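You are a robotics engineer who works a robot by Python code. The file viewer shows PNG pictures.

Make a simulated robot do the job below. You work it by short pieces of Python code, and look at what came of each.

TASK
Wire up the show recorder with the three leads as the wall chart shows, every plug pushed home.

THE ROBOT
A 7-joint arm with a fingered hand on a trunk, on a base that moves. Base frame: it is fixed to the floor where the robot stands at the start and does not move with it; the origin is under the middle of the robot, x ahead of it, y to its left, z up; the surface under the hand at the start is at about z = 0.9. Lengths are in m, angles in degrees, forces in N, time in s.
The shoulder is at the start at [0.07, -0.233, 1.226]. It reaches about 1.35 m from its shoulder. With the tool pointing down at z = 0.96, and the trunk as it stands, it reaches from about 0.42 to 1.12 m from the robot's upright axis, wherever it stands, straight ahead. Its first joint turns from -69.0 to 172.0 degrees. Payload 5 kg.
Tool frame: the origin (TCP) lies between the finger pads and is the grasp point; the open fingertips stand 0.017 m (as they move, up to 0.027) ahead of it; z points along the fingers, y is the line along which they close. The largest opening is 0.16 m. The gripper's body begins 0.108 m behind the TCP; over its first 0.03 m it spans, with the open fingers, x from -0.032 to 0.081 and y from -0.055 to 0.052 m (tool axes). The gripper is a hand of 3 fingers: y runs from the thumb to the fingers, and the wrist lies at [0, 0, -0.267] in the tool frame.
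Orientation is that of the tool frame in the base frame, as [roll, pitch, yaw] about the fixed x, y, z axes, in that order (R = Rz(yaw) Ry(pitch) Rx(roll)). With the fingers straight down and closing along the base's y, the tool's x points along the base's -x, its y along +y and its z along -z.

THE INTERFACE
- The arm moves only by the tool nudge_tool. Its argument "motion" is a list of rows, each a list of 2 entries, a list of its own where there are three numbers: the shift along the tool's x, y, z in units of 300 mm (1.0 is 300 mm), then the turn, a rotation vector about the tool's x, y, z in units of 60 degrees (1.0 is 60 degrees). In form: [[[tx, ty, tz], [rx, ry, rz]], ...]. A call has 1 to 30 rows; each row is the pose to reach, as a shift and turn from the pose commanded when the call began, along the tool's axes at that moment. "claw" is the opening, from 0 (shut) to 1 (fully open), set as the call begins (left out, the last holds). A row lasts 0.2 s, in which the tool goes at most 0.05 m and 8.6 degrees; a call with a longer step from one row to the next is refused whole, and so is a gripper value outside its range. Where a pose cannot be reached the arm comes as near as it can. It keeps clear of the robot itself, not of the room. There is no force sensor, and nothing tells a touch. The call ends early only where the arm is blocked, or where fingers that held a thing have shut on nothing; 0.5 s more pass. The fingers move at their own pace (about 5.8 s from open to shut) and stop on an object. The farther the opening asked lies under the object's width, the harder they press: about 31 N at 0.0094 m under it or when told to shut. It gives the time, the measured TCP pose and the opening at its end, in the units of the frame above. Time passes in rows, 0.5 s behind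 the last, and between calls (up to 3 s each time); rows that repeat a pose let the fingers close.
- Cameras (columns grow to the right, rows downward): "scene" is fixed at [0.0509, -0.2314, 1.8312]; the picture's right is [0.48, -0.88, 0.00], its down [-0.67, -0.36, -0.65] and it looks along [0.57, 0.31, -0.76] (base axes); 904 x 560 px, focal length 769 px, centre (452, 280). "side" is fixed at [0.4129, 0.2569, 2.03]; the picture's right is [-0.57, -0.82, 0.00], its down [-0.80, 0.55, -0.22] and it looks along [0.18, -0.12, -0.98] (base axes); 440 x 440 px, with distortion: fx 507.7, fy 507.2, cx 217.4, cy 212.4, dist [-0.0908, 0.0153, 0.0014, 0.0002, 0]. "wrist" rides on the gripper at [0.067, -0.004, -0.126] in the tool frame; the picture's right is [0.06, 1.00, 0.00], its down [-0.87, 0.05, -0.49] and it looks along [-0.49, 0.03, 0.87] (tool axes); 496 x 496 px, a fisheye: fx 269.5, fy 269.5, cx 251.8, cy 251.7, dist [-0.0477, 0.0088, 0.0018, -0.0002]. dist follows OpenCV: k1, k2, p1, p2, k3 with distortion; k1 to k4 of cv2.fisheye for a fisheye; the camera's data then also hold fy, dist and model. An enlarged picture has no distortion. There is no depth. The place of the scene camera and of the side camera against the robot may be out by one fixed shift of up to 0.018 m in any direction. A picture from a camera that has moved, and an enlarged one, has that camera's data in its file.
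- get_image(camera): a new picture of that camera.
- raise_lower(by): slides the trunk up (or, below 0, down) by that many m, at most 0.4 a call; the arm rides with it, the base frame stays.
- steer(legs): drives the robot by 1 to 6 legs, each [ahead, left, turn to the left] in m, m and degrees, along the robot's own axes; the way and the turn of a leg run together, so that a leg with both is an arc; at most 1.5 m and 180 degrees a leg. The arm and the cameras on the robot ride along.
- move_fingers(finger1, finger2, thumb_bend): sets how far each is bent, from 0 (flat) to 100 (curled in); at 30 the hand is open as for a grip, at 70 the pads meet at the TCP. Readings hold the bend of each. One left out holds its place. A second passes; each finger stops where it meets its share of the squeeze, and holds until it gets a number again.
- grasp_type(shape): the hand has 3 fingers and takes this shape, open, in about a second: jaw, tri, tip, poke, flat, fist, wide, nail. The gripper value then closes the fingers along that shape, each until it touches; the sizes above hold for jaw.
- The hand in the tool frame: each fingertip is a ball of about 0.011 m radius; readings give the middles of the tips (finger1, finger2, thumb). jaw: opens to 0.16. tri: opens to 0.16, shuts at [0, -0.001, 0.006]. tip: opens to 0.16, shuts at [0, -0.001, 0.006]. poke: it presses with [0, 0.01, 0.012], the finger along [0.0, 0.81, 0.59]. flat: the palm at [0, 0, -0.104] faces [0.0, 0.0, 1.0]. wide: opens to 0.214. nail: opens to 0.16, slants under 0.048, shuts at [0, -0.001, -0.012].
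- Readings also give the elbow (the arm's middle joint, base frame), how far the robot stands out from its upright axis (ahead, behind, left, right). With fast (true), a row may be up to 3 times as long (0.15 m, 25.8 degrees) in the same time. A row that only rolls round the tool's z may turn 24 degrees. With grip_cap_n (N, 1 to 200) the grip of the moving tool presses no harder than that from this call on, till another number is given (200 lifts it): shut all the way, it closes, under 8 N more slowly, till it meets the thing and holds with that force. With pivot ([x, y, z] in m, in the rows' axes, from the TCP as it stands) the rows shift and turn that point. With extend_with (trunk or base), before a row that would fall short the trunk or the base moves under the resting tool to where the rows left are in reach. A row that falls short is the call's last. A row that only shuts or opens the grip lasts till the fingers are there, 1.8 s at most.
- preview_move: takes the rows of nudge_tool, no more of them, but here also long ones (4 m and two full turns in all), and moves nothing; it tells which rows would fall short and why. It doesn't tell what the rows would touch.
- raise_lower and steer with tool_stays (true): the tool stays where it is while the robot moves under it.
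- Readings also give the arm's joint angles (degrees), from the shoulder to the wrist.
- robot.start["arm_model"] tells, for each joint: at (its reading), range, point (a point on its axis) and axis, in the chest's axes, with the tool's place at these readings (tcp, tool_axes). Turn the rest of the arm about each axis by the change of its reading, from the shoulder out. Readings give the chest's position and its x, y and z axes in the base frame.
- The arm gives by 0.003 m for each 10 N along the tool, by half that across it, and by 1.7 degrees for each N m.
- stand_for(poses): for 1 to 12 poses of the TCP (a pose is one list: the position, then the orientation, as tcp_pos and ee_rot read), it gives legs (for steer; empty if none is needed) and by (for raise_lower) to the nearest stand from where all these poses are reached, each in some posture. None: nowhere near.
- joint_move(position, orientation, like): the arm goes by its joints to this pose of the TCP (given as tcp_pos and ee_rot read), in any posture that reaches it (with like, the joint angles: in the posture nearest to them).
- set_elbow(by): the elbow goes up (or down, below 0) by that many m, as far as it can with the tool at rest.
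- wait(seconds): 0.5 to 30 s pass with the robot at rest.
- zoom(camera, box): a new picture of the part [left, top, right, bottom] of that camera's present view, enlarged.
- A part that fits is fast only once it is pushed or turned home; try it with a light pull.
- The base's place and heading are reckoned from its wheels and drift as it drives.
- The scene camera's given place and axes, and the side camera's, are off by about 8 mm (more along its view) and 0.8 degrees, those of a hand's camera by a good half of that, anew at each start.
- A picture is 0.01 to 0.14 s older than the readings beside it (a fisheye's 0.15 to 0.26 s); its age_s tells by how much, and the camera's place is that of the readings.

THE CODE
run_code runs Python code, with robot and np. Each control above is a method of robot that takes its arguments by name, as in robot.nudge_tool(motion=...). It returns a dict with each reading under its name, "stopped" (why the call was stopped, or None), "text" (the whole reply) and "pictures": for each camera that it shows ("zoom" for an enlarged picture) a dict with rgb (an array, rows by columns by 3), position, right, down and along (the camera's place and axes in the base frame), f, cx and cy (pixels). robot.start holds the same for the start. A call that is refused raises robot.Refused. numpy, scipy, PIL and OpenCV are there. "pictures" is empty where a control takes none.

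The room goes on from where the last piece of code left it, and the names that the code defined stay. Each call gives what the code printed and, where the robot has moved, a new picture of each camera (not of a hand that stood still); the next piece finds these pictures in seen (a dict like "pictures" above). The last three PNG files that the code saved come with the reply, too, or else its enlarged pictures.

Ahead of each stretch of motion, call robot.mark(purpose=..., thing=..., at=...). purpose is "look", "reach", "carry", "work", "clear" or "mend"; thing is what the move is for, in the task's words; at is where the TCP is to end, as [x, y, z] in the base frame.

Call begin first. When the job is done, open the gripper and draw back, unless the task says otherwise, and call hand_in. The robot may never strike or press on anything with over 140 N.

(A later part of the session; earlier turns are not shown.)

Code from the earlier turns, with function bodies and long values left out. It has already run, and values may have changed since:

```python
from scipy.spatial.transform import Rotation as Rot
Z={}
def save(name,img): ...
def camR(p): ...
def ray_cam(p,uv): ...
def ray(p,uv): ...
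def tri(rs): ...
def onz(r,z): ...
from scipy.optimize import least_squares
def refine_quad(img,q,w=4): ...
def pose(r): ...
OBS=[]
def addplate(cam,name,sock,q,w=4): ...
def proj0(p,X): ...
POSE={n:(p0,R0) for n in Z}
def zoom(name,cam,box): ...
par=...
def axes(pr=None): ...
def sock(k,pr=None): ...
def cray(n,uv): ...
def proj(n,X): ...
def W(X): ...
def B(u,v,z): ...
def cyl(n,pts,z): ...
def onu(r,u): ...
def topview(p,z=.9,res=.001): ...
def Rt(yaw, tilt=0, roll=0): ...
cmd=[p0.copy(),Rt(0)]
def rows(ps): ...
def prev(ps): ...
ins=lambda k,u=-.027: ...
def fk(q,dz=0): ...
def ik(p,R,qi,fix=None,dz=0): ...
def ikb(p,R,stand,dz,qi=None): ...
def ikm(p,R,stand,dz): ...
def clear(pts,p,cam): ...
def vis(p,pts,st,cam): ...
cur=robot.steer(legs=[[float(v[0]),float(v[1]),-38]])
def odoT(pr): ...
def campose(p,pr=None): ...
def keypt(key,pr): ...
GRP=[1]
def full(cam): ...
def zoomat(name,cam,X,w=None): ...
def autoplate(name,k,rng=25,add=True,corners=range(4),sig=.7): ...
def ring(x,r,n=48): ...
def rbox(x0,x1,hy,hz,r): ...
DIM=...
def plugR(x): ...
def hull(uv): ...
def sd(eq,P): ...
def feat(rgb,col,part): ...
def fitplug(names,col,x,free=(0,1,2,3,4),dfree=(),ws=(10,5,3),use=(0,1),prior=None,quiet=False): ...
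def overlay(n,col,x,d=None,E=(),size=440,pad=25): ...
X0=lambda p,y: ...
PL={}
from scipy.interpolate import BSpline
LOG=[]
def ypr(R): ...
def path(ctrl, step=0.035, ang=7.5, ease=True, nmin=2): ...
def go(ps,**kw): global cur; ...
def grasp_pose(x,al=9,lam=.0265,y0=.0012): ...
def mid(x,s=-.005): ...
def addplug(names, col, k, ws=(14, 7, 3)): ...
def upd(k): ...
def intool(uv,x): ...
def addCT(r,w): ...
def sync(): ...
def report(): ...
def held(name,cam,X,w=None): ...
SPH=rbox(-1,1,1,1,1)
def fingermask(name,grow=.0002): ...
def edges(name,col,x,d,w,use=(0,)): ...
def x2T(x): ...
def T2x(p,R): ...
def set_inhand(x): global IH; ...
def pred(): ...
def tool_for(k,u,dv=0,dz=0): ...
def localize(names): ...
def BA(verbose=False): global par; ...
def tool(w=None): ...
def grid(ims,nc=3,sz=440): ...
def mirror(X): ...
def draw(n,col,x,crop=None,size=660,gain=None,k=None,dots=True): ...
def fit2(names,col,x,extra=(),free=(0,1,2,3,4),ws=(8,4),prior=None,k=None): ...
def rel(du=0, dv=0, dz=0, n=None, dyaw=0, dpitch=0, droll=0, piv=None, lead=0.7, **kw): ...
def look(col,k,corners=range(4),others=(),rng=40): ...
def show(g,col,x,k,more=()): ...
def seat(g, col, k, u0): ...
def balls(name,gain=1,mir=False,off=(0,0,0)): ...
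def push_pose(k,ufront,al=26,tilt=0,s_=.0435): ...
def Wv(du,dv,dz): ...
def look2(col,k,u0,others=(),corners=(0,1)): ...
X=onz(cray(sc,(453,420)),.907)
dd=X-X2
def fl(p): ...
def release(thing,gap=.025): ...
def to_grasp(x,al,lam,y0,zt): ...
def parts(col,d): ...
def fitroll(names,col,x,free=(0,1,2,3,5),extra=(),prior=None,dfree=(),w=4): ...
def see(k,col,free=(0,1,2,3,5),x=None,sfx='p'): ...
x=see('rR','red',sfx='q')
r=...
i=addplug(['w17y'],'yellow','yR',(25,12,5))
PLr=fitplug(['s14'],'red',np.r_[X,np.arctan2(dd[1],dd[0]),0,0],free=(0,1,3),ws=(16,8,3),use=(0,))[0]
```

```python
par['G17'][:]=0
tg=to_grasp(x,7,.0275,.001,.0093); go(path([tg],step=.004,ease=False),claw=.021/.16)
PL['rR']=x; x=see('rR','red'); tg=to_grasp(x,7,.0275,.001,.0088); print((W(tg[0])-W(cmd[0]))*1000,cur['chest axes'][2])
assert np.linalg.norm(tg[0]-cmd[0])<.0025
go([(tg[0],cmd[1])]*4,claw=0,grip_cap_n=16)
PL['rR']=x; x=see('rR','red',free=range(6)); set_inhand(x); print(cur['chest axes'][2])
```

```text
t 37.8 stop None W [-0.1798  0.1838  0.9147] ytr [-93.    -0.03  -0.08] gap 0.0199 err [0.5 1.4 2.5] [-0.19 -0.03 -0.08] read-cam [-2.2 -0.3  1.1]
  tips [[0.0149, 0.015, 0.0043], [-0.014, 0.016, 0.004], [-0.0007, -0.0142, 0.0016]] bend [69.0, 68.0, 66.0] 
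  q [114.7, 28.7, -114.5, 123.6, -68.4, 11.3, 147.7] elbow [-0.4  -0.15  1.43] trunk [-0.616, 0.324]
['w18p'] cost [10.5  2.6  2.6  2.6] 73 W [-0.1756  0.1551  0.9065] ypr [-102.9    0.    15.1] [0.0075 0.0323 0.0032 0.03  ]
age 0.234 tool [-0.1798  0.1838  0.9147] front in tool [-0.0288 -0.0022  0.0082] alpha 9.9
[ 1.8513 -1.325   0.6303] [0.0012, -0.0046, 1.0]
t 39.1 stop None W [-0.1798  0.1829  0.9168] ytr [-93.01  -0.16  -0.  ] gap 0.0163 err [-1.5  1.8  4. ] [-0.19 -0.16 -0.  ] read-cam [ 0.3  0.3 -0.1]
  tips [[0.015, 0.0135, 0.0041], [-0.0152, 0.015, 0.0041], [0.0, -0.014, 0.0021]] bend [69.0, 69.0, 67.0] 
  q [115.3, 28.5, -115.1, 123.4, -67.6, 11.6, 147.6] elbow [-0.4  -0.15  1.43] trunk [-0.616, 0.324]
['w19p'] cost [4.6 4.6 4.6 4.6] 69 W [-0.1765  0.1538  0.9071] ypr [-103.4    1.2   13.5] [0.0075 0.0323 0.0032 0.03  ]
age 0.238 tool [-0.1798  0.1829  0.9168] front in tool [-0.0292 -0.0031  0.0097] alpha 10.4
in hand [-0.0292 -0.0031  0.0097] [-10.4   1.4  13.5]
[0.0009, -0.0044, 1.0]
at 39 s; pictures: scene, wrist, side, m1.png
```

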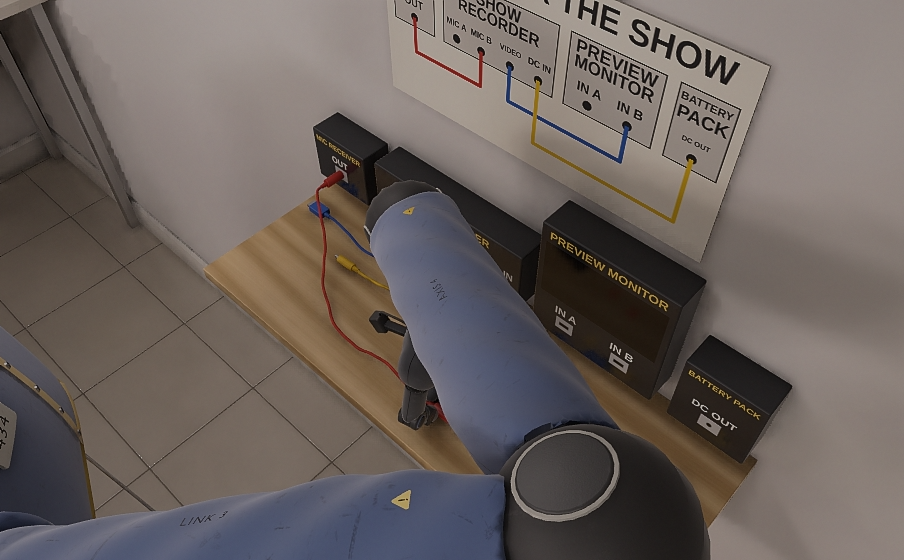

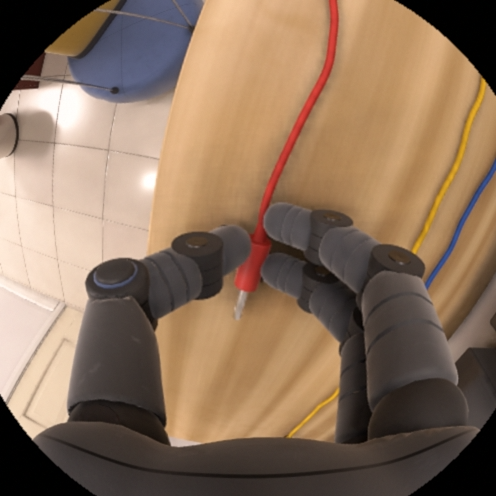

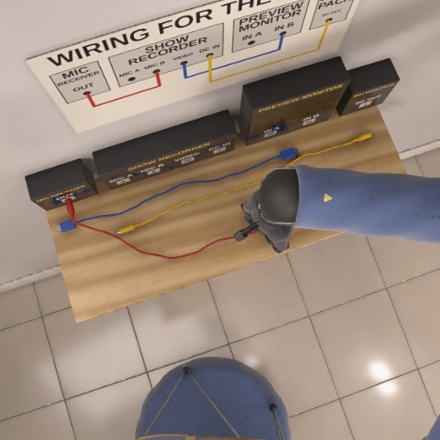

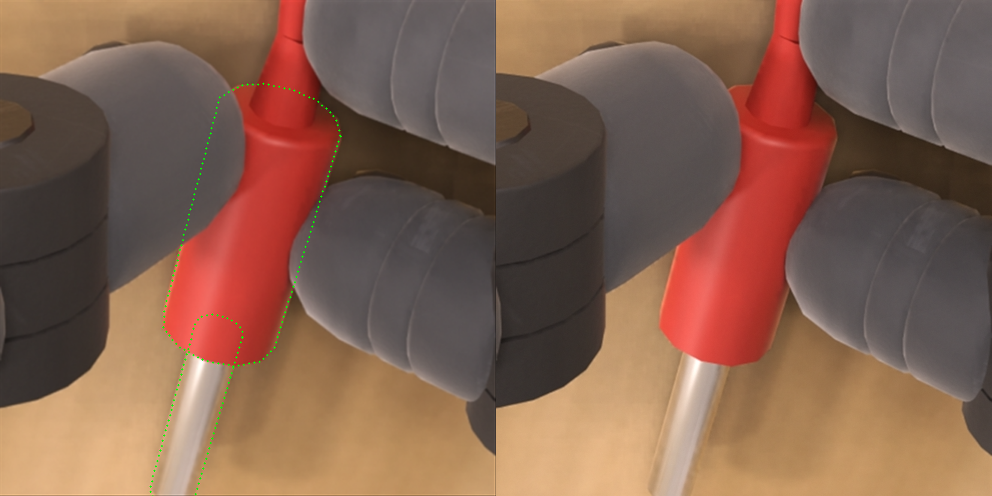

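```python
robot.mark(purpose='carry',thing='red lead plug to recorder MIC B',at=fl(tool_for('MICB',-.04)[0]))
c0=cmd[0].copy(); go([(c0+[0,0,z],cmd[1]) for z in(.001,.002,.003,.004,.005,.0055)],claw=0)
x=see('rR','red',free=range(6),x=pred()); set_inhand(x); print(cur['chest axes'][2])
```

```text
t 40.8 stop None W [-0.1812  0.1812  0.9181] ytr [-93.07  -0.03  -0.1 ] gap 0.0112 err [-2.8  0.2 -0.2] [-0.26 -0.03 -0.1 ] read-cam [-0.2  0.5  0.4]
  tips [[0.0146, 0.0132, 0.0068], [-0.015, 0.0142, 0.006], [-0.0003, -0.0158, 0.0044]] bend [68.0, 68.0, 67.0] 
  q [115.5, 28.7, -115.0, 123.6, -67.9, 11.8, 147.6] elbow [-0.4  -0.15  1.43] trunk [-0.616, 0.324]
['w20p'] cost [3. 3. 3. 3.] 69 W [-0.1779  0.1524  0.9072] ypr [-103.1    1.1   16.2] [0.0075 0.0323 0.0032 0.03  ]
age 0.243 tool [-0.1812  0.1812  0.9181] front in tool [-0.0288 -0.003   0.0109] alpha 10.1
in hand [-0.0288 -0.003   0.0109] [-10.1   1.1  16.3]
[0.0015, -0.0051, 1.0]
at 41 s; pictures: scene, wrist, side, m1.png
```

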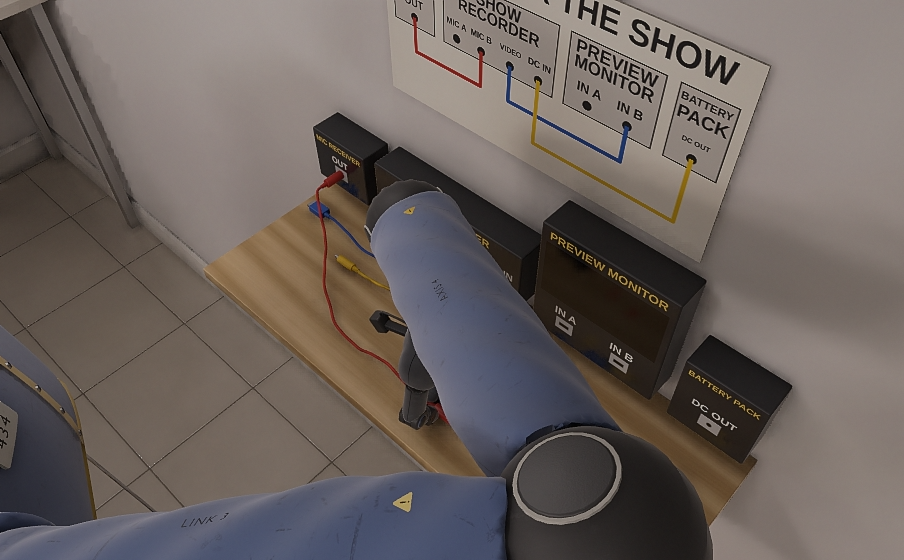

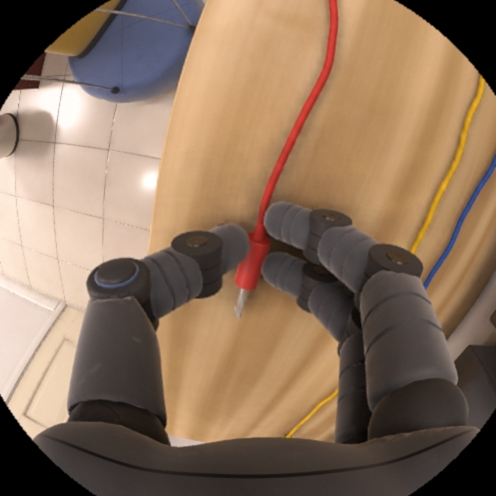

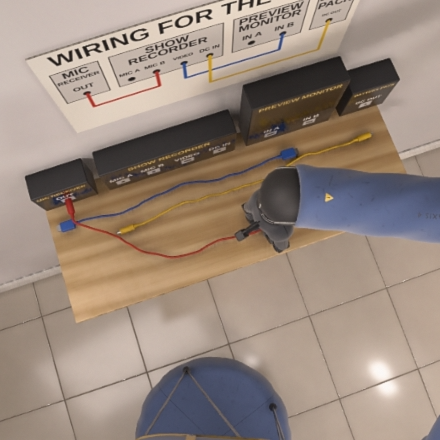

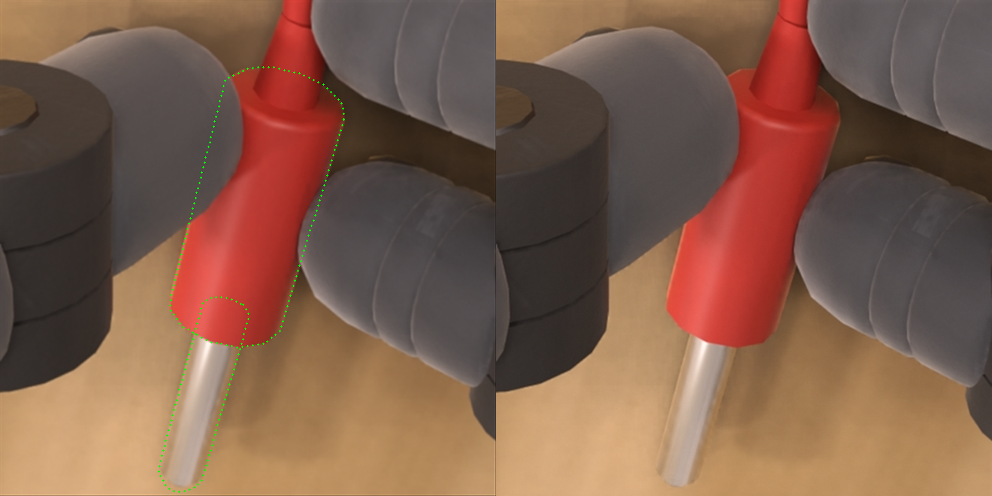

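```python
def path(ctrl,step=.035,ang=7.5,ease=True,nmin=2,tail=True,start=None):
    st=start or cmd
    C=np.array([np.r_[st[0],ypr(st[1])]]+[np.r_[p,ypr(R)] for p,R in ctrl]); k=min(2,len(C)-1)
    t=np.r_[[0]*k,np.linspace(0,1,len(C)-k+1),[1]*k]; S=BSpline(t,C,k)(np.linspace(0,1,600))
    Rs=Rot.from_matrix(np.array([Rt(*x[3:]) for x in S]))
    dl=np.maximum(np.linalg.norm(np.diff(S[:,:3],axis=0),axis=1)/step,np.degrees((Rs[:-1].inv()*Rs[1:]).magnitude())/ang)+1e-9; L=np.r_[0,np.cumsum(dl)]
    for N in range(nmin,80):
        i=np.arange(N); v=np.minimum(np.interp(i,[0,1,2,3],[.15,.45,.8,1]),np.interp(N-1-i,[0,1,2,3,4],[.005,.08,.3,.65,1] if tail else [.2,.6,1,1,1])) if ease else np.ones(N)
        if v.sum()>=L[-1]: break
    l=np.cumsum(v)/v.sum()*L[-1]; X=np.stack([np.interp(l,L,S[:,j]) for j in range(6)],1)
    return [(x[:3],Rt(*x[3:])) for x in X]
def tool_for(k,u,dv=0,dz=0,flat=False):
    n,t,z=axes(); F=sock(k)+n*u+t*dv+z*(dz-.0004); Rp=Rot.from_euler('z',par['wall'][0]).as_matrix(); R=Rp@IH[1].T
    if not flat:
        e=T2x(IH[0],np.diag([-1,1,-1.])@IH[1]); R=Rp@Rot.from_euler('x',e[5]).as_matrix()@IH[1].T
    return F-R@IH[0],R
tp,tR=tool_for('MICB',-.043); print(W(tp),ypr(tR))
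ps=path([(cmd[0]+[0,0,.06],cmd[1]),(B(-.115,.36,tp[2]),Rt(-20)),(tp,tR)],step=.025,ang=7.5); print(len(ps),prev(ps))
go(ps)
def look(col,k,corners=range(4),others=(),rng=50,wa=None):
    g='w%d'%GRP[0]
    held(g+'b','wrist',sock(k)-axes()[0]*.004); im=autoplate(g+'b',k,rng,corners=corners)
    for o in others: zoomat(g+o,'wrist',sock(o)); autoplate(g+o,o,rng)
    localize([]); POSE[g+'b']=tool(); held(g+'a','wrist',mid(pred(),-.012),wa); print('tool',W(tool()[0]),'cmd',W(cmd[0]),'chest',cur['chest axes'][2]); return g
g=look('red','MICB')
x=fit2([g+'a'],'red',pred(),ws=(14,8,4),prior=(pred(),np.array([.001]*3+[.03,.01,.01])),k='MICB'); x=fitroll([g+'a'],'red',x,free=range(6)); show(g,'red',x,'MICB')
```

```text
[-0.0717  0.3732  0.9947] [-5.5257 -1.072   0.1902]
18 every row is in reach
fingertips at the last pose, as now bent (base frame): [[0.665, 0.214, 0.988], [0.695, 0.212, 0.987], [0.677, 0.183, 0.989]]
t 42.8 stop stopped in row 9: the held thing left the tool; the commanded pose is now the measured one W [-0.1428  0.2861  0.9864] ytr [-50.38  -0.17  -0.18] gap 0.0001 err [-71.1 -87.1  -8.3] [-44.86   0.9   -0.37] read-cam [-1.1  0.7 -0. ]
  tips [[0.0151, 0.0072, 0.0064], [-0.015, 0.0068, 0.0062], [-0.0003, -0.0077, 0.0036]] bend [71.0, 71.0, 70.0] 
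  q [120.4, 17.7, -110.8, 118.7, -66.8, 20.3, 112.5] elbow [-0.35 -0.06  1.49] trunk [-0.616, 0.324]
w21b MICB shift [ 51.3 -16.5] score 19.0 shape 4.7
G21 [-6.3953 -9.9551  0.7279  0.1433  0.3949  8.8475] +- [2.92 1.45 1.54 2.95 3.01 8.24] rms 3.04
tool [-0.1463  0.2749  0.9872] cmd [-0.0717  0.3732  0.9947] chest [0.0022, -0.0042, 1.0]
red W [-0.1252  0.2543  0.9762] yaw-psi,p,r [-45.2   0.9  16.4] extra [] sd [ 0.5  0.7  0.9 29.8 10. ]
   front-sock [-125.2 -121.    -7.4] tip-sock [-104.  -142.3   -7. ]
['w21a'] cost [0.  0.  3.1 0. ] 7 W [-0.1601  0.2759  1.0302] ypr [-60.4   0.7  23.4] [0.0075 0.0323 0.0032 0.03  ]
at 43 s; pictures: scene, wrist, side, m1.png
```

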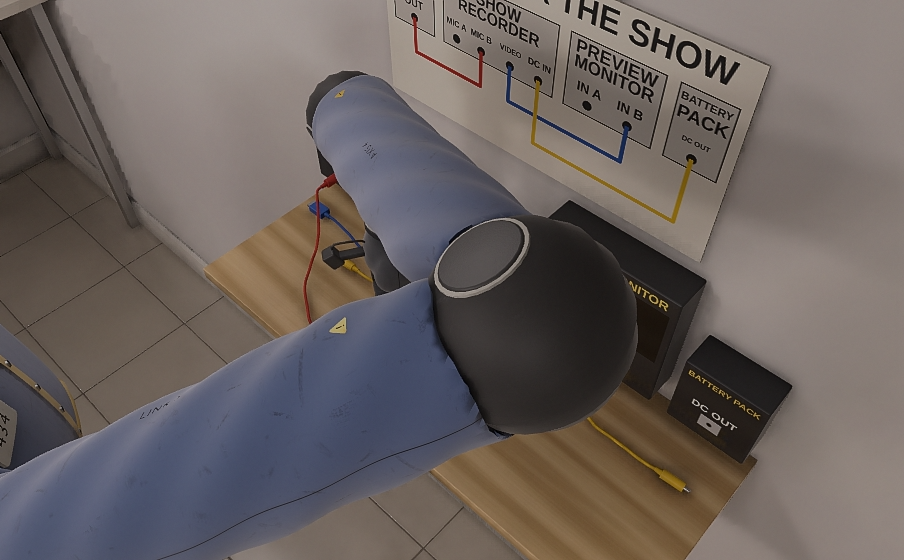

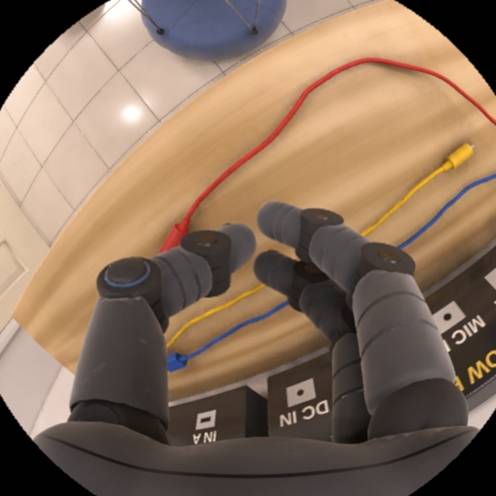

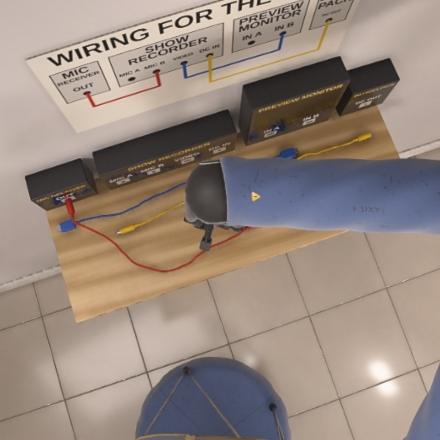

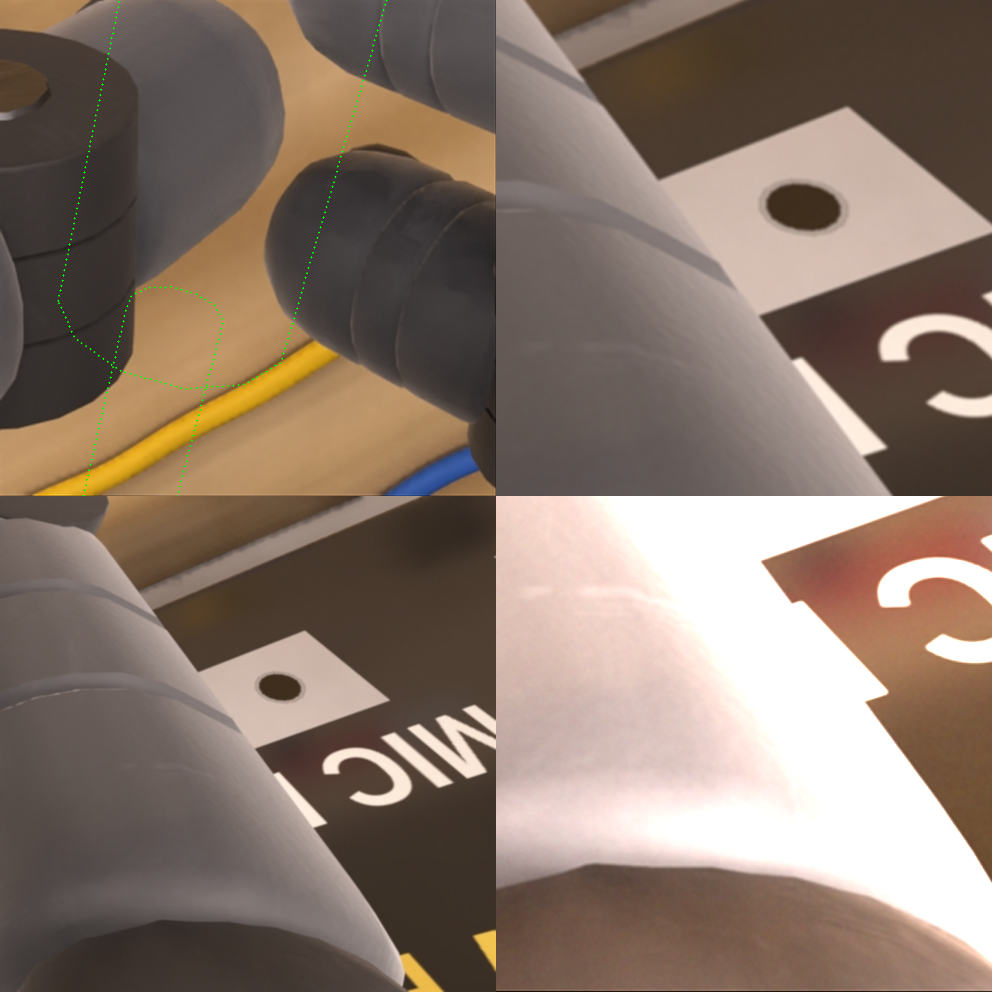

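```python
OBS[:]=[o for o in OBS if Z[o[1]].get('grp',0)!=21]; par.pop('G21'); par.pop('G17')
def go(ps,**kw):
    global cur
    assert len(ps)<=30,len(ps)
    cur=robot.nudge_tool(motion=rows(ps),**kw); cmd[:]=[ps[-1][0].copy(),ps[-1][1].copy()]; GRP[0]+=1; LOG.append(cur); report()
    if cur['stopped']: sync(); raise RuntimeError(cur['stopped'])
sync()
for k in('DCIN','INA'): zoomat('w21'+k,'wrist',sock(k)); autoplate('w21'+k,k,60)
localize([])
f=full('wrist'); Xr=onz(cray(f,(181,227)),.907); Xf=onz(cray(f,(166,246)),.907); dd=(Xf-Xr)/np.linalg.norm(Xf-Xr); print(W(Xr),np.degrees(np.arctan2(dd[1],dd[0])))
held('w21p','wrist',Xr)
x,d,i=fitplug(['w21p'],'red',np.r_[Xr+dd*.031,np.arctan2(dd[1],dd[0]),0,0],free=(0,1,3),ws=(20,10,4),use=(0,)); PL['rR']=x; save('m1.png',i[0])
OBS[:]=[o for o in OBS if Z[o[1]].get('grp',0)!=21]
```

```text
w21DCIN DCIN shift [58.9  9.5] score 17.0 shape 4.1
w21INA INA shift [57.  15.6] score 18.0 shape 4.1
G21 [ -1.5847   1.7344  -0.7212   2.8573 -28.8647  46.697 ] +- [2.25 0.98 1.03 3.77 7.25 4.08] rms 4.72
[-0.1661  0.2217  0.907 ] -92.10003586497757
red front [0.5422 0.0461 0.907 ] W [-0.1634  0.19    0.907 ] ypr [-106.7    0.     0. ] dims [0.0075 0.0323 0.0032 0.03  ] med 1.09 n 33
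at 43 s; pictures: m1.png
```

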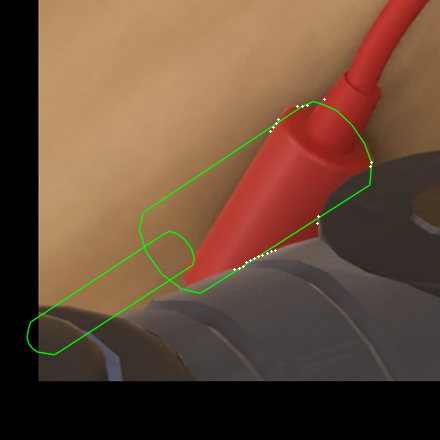

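```python
par.pop('G21')
robot.mark(purpose='mend',thing='red lead plug that slipped',at=[.545,.075,.917])
cur=robot.grasp_type(shape='nail'); GRP[0]+=1; LOG.append(cur); report(); sync()
f=full('wrist'); held('w22p','wrist',Xr,110); save('m1.png',Z['w22p']['rgb'])
```

```text
t 43.7 stop None W [-0.1431  0.286   0.9863] ytr [-50.49  -0.18  -0.1 ] gap 0.1601 err [-0.3 -0.1 -0.1] [-0.11 -0.01  0.07] read-cam [-1.1  0.8  0.1]
  tips [[0.0145, 0.0813, 0.0096], [-0.0148, 0.0832, 0.0092], [0.0003, -0.0856, 0.0083]] bend [34.0, 33.0, 31.0] 
  q [120.3, 17.8, -110.8, 118.7, -66.8, 20.2, 112.6] elbow [-0.35 -0.06  1.49] trunk [-0.616, 0.324]
at 44 s; pictures: scene, wrist, side, m1.png
```

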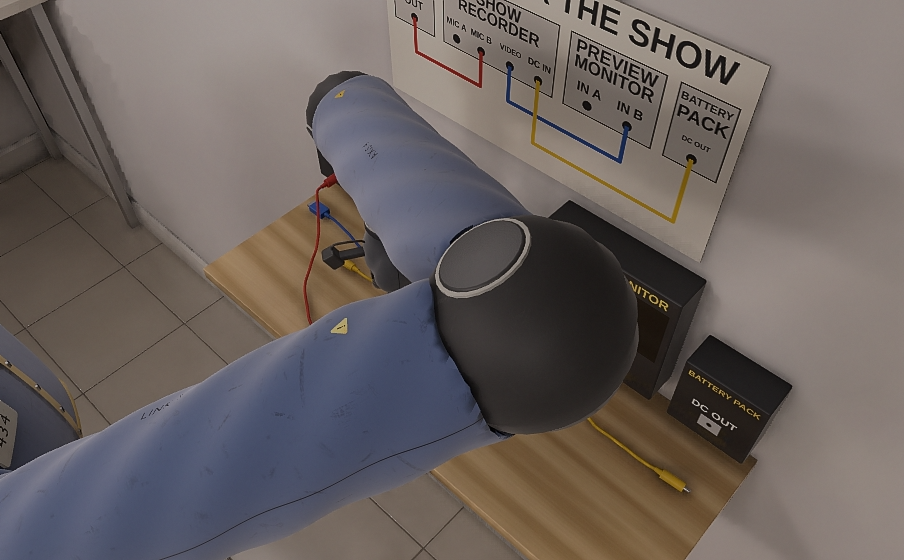

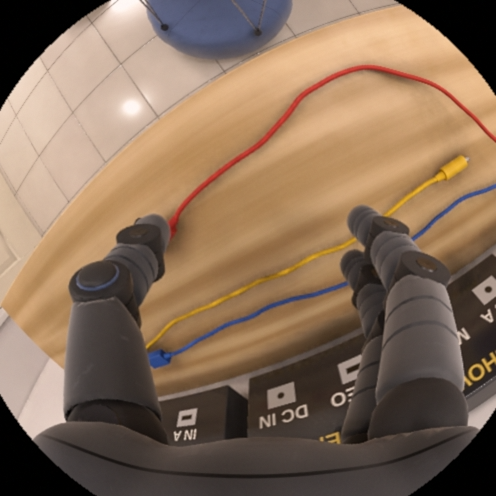

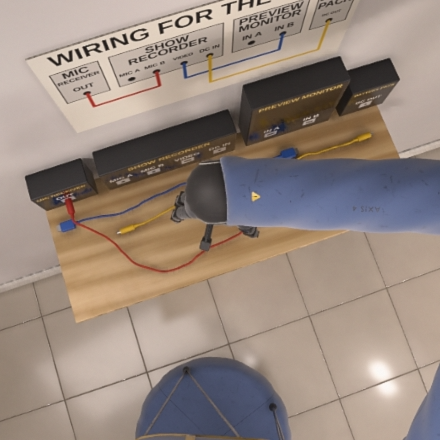

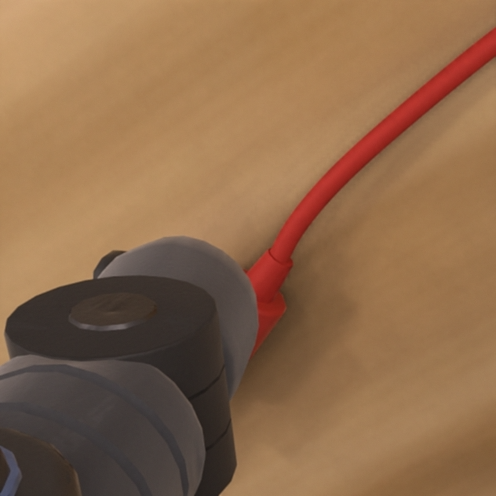

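```python
e=onz(cray('w22p',(280,259)),.907); b=onz(cray('w22p',(258,293)),.907); print(W(e),W(b),np.degrees(np.arctan2(*(b-e)[1::-1])))
a1=onz(cray('w22p',(285,309)),.907); a2=onz(cray('w22p',(253,355)),.907); yaw=np.arctan2(*(a2-a1)[1::-1]); print(np.degrees(yaw))
dd=np.array([np.cos(yaw),np.sin(yaw),0]); PL['rR']=np.r_[e+dd*.044,yaw,0,0]; print(W(PL['rR'][:3]))
gp,gR=grasp_pose(PL['rR'],7,.0265,.001); hp=np.r_[gp[:2],.935]
ps=path([(np.r_[gp[:2],.975],gR),(hp,gR)],step=.012,ang=4); print(len(ps),prev(ps))
go(ps,claw=.026/.16)
x=see('rR','red')
held('w23f','wrist',tool()[0]+[0,0,.01],170); held('s23','scene',tool()[0]); held('d23','side',tool()[0])
save('m2.png',grid([np.uint8(255*(Z['w23f']['rgb']/255)**.7),Z['d23']['rgb']],2,700)); save('m3.png',np.uint8(255*(Z['s23']['rgb']/255)**.6))
```

```text
[-0.1665  0.2236  0.907 ] [-0.1629  0.2144  0.907 ] -83.8385275347384
-84.79666144417868
[-0.1509  0.1824  0.907 ]
14 every row is in reach
fingertips at the last pose, as now bent (base frame): [[0.624, 0.094, 0.925], [0.632, 0.065, 0.926], [0.465, 0.044, 0.927]]
t 47.0 stop None W [-0.1625  0.2074  0.9352] ytr [-77.51   0.13   0.03] gap 0.0261 err [-1.3  0.6  0.2] [0.29 0.13 0.03] read-cam [ 0.3 -0.8  0.4]
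  tips [[0.0152, 0.0228, -0.0117], [-0.0152, 0.024, -0.012], [-0.0002, -0.0253, -0.0132]] bend [69.0, 69.0, 54.0] 
  q [116.4, 25.5, -113.9, 121.5, -67.7, 13.8, 133.5] elbow [-0.39 -0.13  1.45] trunk [-0.616, 0.324]
['w23p'] cost [9.1 2.1 2.1 6.4] 125 W [-0.1542  0.1854  0.9066] ypr [-86.    0.   16.1] [0.0075 0.0323 0.0032 0.03  ]
age 0.22 tool [-0.1625  0.2074  0.9352] front in tool [-0.0232 -0.0031  0.0287] alpha 8.5
at 47 s; pictures: scene, wrist, side, m1.png, m2.png, m3.png
```

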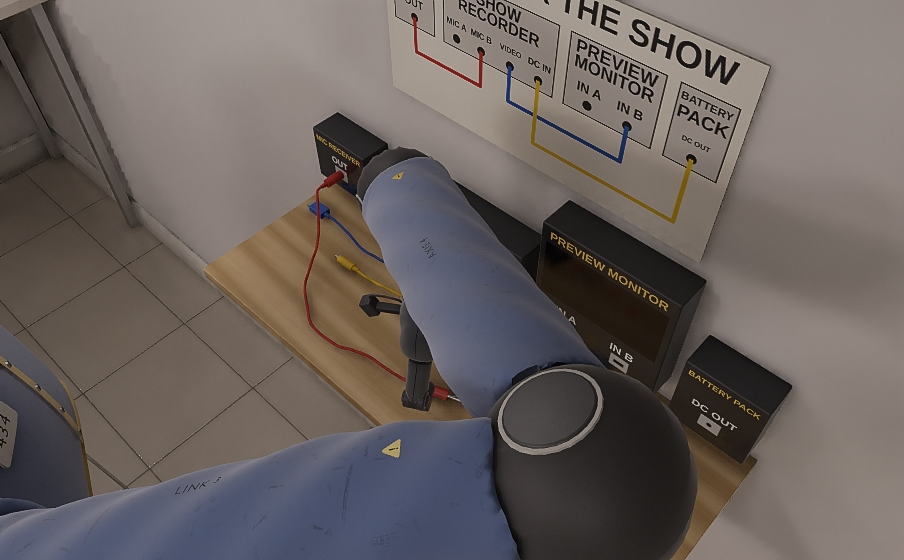

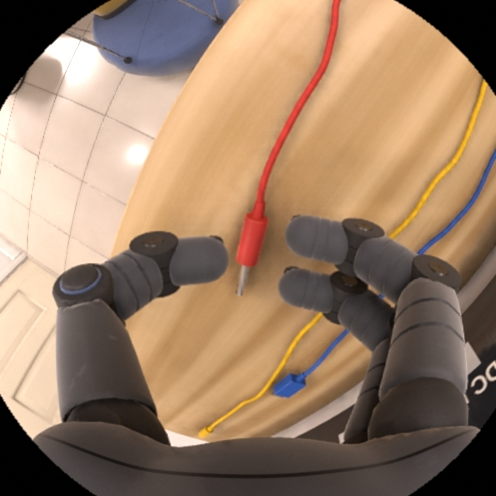

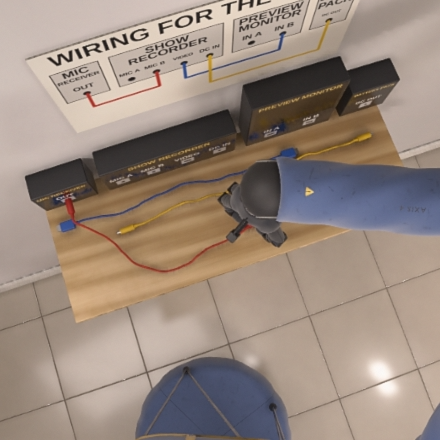

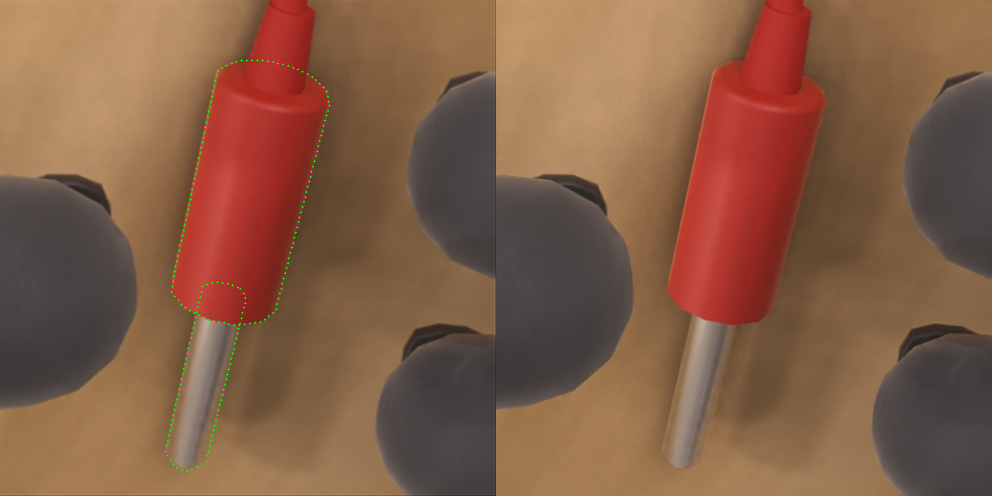

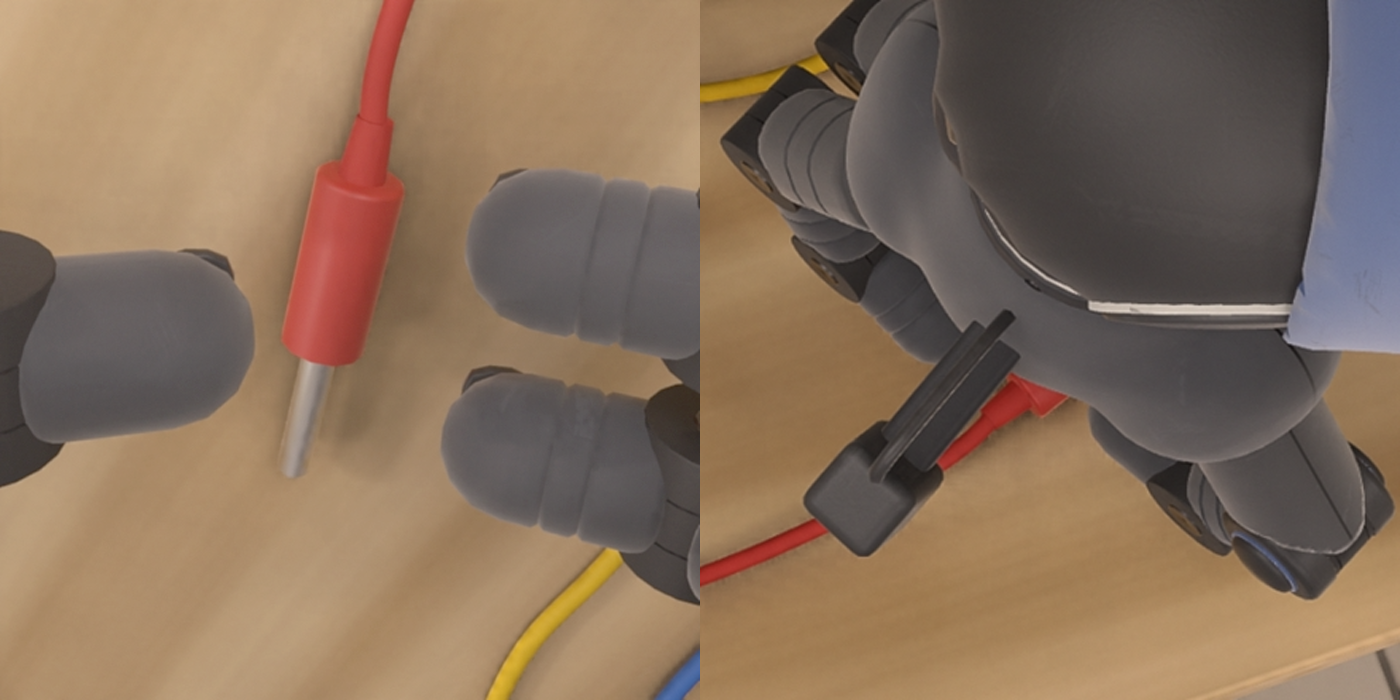

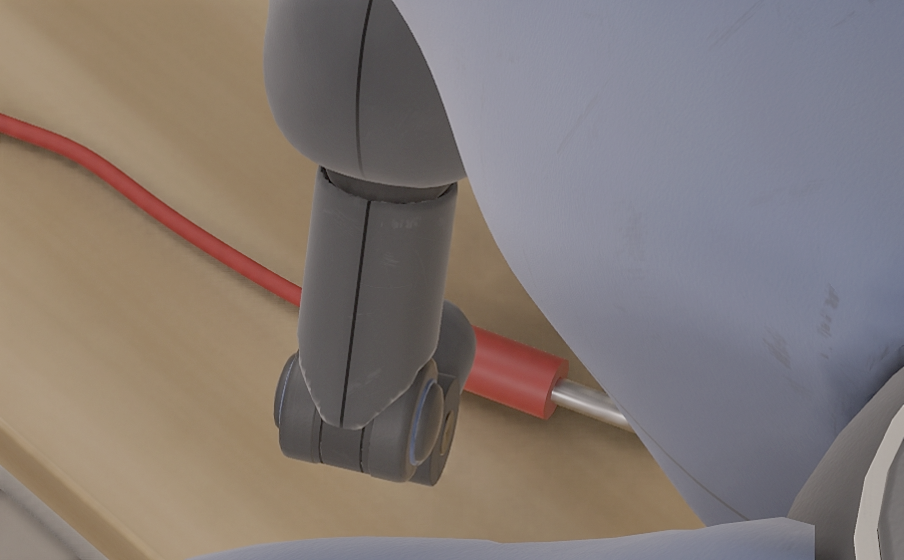

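```python
def fingermask(name,grow=.0003):
    p=Z[name]; out=[]
    if 'tips' not in p: return out
    P,R=POSE[name]
    for t,sg in zip(p['tips'],(1,1,-1)):
        c=np.array(t); nail=c[2]<-.004
        c1=c+([0,.024*sg,-.014] if nail else [0,.018*sg*(1 if sg>0 else .6),-.022]); c2=np.array([c[0],.055*sg,-.06])
        out.append(hull(proj(p,P+np.vstack([c+SPH*(.011+(sg<0)*.001+grow),c1+SPH*(.0125+grow)])@R.T))[1])
        out.append(hull(proj(p,P+np.vstack([c2+SPH*(.014+grow),c1+SPH*(.0125+grow)])@R.T))[1])
    return out
PL['rR']=x; go(path([to_grasp(x,8,.026,.001,-.003)],step=.013),claw=.023/.16)
x=see('rR','red'); PL['rR']=x; print(cur['chest axes'][2],LOG[-2]['chest axes'][2])
held('w24f','wrist',tool()[0]+[0,0,.005],130); save('m2.png',Z['w24f']['rgb'])
```

```text
t 48.8 stop None W [-0.1635  0.2095  0.903 ] ytr [-77.89   0.04   0.04] gap 0.0228 err [-1.   0.7 -0.4] [0.45 0.04 0.04] read-cam [ 0.  -0.5  1.2]
  tips [[0.0148, 0.0219, -0.0124], [-0.0151, 0.0217, -0.0119], [0.0001, -0.0238, -0.0131]] bend [70.0, 70.0, 55.0] 
  q [114.1, 24.9, -115.4, 121.5, -66.4, 10.9, 134.3] elbow [-0.37 -0.13  1.43] trunk [-0.616, 0.324]
['w24p'] cost [17.2  5.2  5.2  5.2] 125 W [-0.1535  0.1861  0.9058] ypr [-85.9   0.   17.6] [0.0075 0.0323 0.0032 0.03  ]
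age 0.226 tool [-0.1635  0.2095  0.903 ] front in tool [-0.0254 -0.0019 -0.0028] alpha 8.0
[0.0018, -0.005, 1.0] [0.0018, -0.005, 1.0]
at 49 s; pictures: scene, wrist, side, m1.png, m2.png
```

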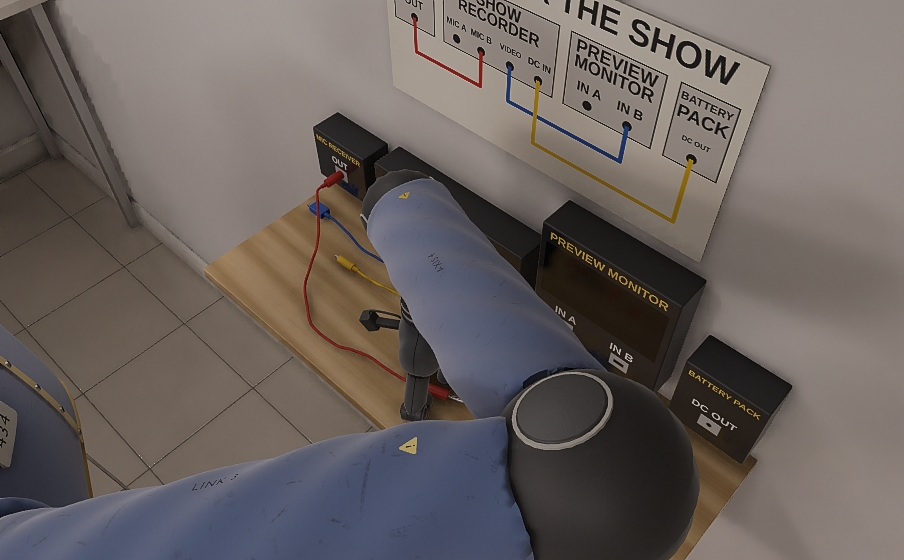

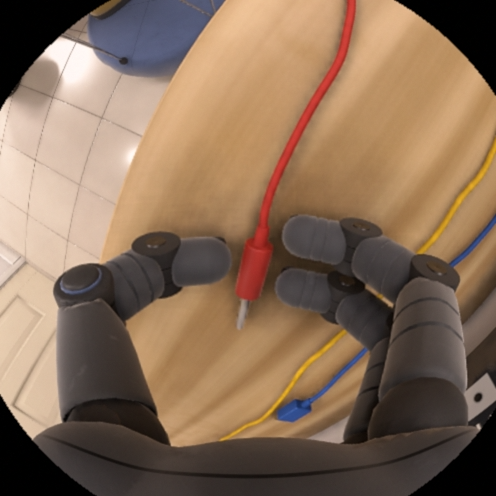

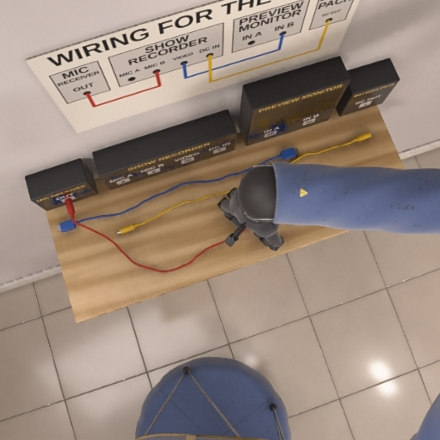

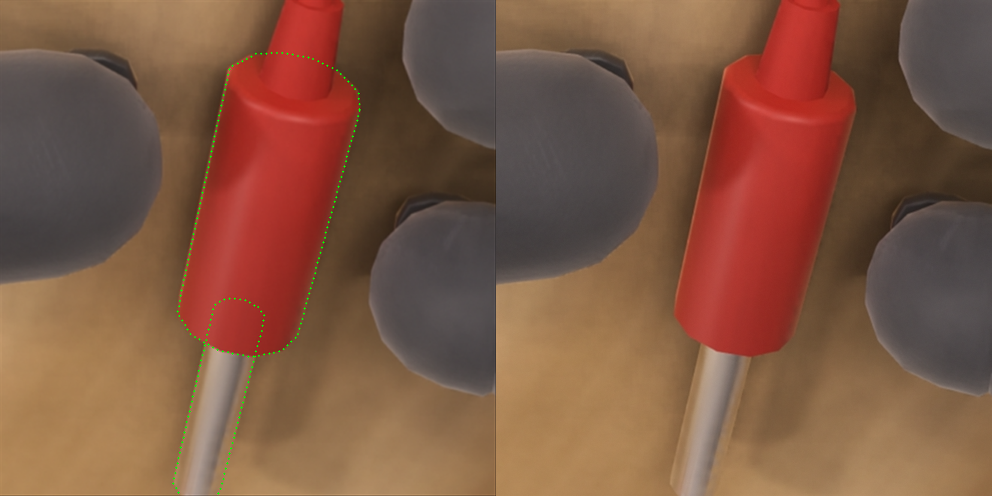

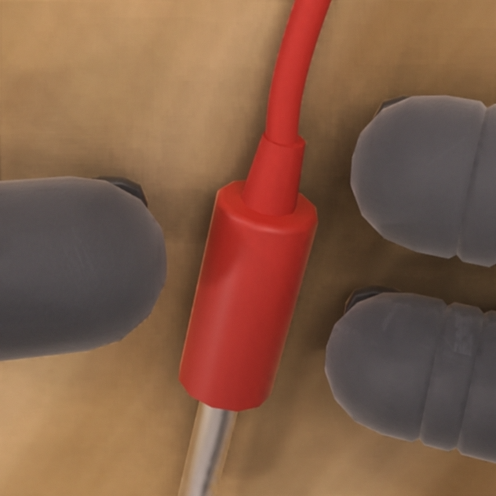

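```python
tg=to_grasp(x,8,.026,.001,-.0043)
go([(tg[0],cmd[1])]*5,claw=0,grip_cap_n=10)
x=see('rR','red',free=range(6)); set_inhand(x); print(cur['chest axes'][2])
held('w25f','wrist',tool()[0]+[0,0,.005],130); held('s25','scene',tool()[0]); save('m2.png',Z['w25f']['rgb']); save('m3.png',np.uint8(255*(Z['s25']['rgb']/255)**.6))
```

```text
t 50.3 stop None W [-0.1621  0.209   0.9022] ytr [-78.03   0.05   0.07] gap 0.0062 err [ 0.  -0.4  0.3] [0.3  0.05 0.07] read-cam [-0.6  0.   0.2]
  tips [[0.0152, 0.0114, -0.0124], [-0.0151, 0.013, -0.011], [0.0005, -0.0161, -0.0132]] bend [74.0, 73.0, 59.0] 
  q [114.0, 24.8, -115.4, 121.4, -66.4, 10.8, 134.3] elbow [-0.37 -0.13  1.43] trunk [-0.616, 0.324]
['w25p'] cost [2.8 2.8 2.8 2.8] 60 W [-0.1535  0.1838  0.9068] ypr [-87.    1.4  16.2] [0.0075 0.0323 0.0032 0.03  ]
age 0.236 tool [-0.1621  0.209   0.9022] front in tool [-0.0264 -0.0041 -0.0045] alpha 9.0
in hand [-0.0264 -0.0041 -0.0045] [-9.   1.4 16.1]
[0.0018, -0.005, 1.0]
at 50 s; pictures: scene, wrist, side, m1.png, m2.png, m3.png
```

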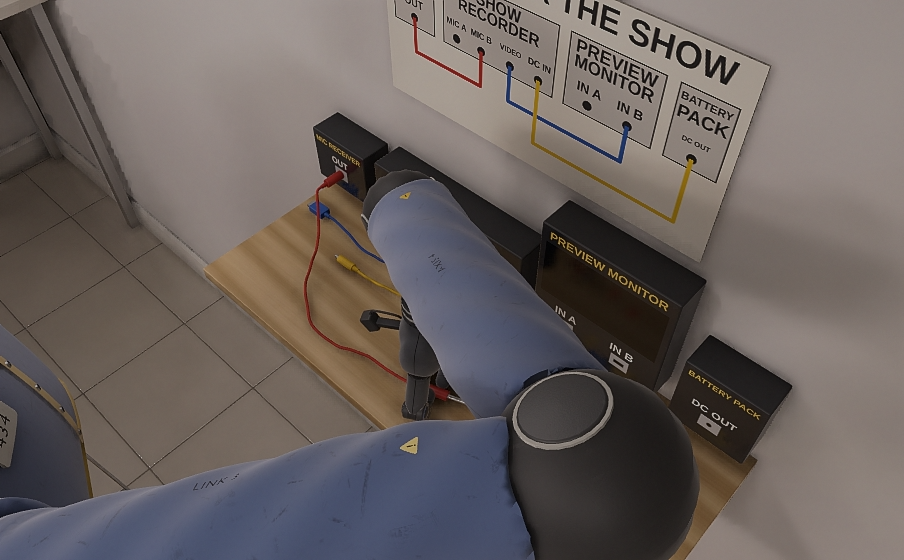

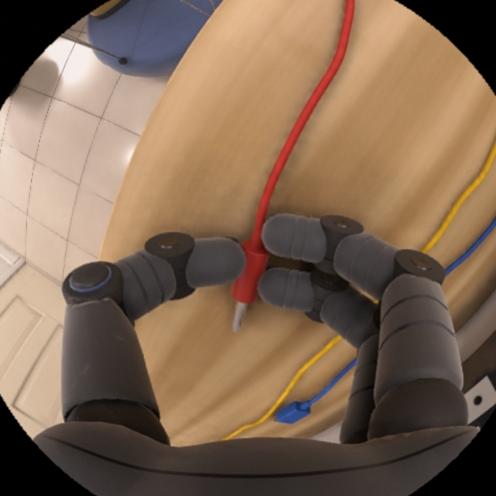

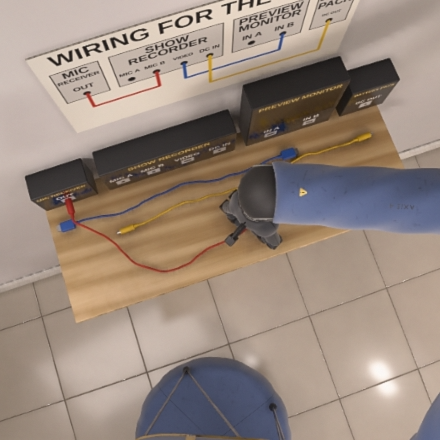

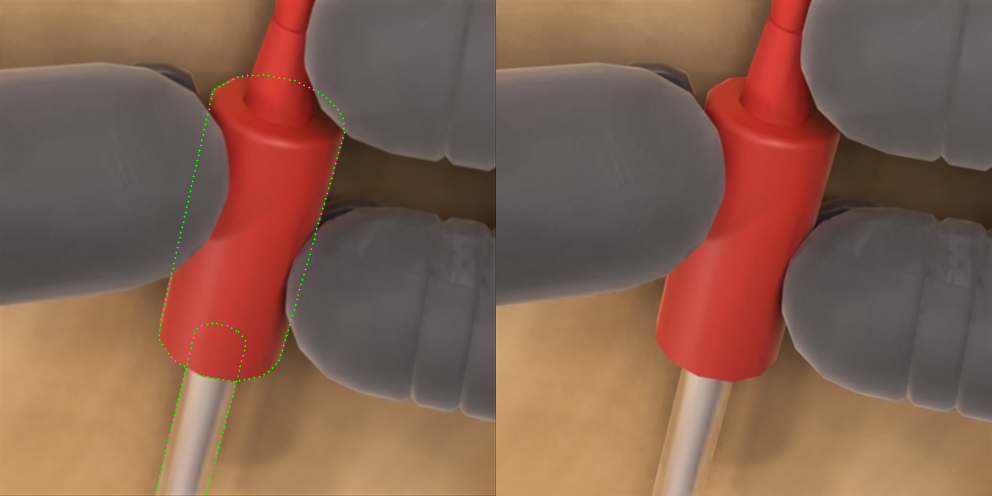

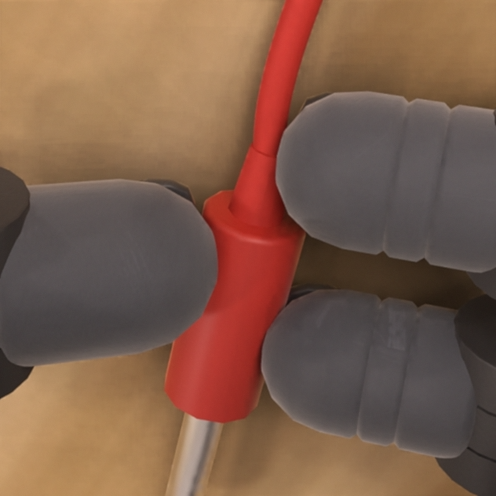

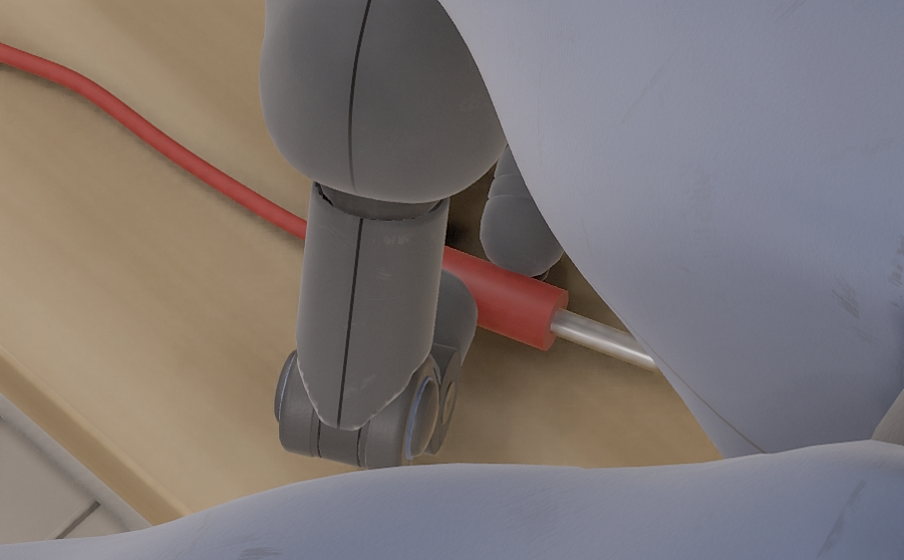

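```python
robot.mark(purpose='carry',thing='red lead plug to recorder MIC B',at=fl(tool_for('MICB',-.04)[0]))
c0=cmd[0].copy(); go([(c0+[0,0,z],cmd[1]) for z in(.002,.006,.013,.021,.029,.037,.043)])
x=see('rR','red',free=range(6),x=pred()); set_inhand(x)
```

```text
t 52.2 stop None W [-0.163   0.2095  0.9452] ytr [-78.52   0.    -0.12] gap 0.0041 err [-0.8  0.1  0.3] [-0.19  0.   -0.12] read-cam [-1.5  0.3  1. ]
  tips [[0.0149, 0.0114, -0.0119], [-0.015, 0.0129, -0.0108], [0.0005, -0.0161, -0.0132]] bend [74.0, 73.0, 59.0] 
  q [117.2, 25.3, -113.5, 121.6, -68.1, 15.0, 134.8] elbow [-0.39 -0.13  1.45] trunk [-0.616, 0.324]
['w26p'] cost [11.4  2.9  2.9  2.9] 58 W [-0.1534  0.1846  0.9497] ypr [-85.4   2.7  15.3] [0.0075 0.0323 0.0032 0.03  ]
age 0.242 tool [-0.163   0.2095  0.9452] front in tool [-0.0265 -0.0028 -0.0045] alpha 6.9
in hand [-0.0265 -0.0028 -0.0045] [-6.9  2.7 15.4]
at 52 s; pictures: scene, wrist, side, m1.png
```

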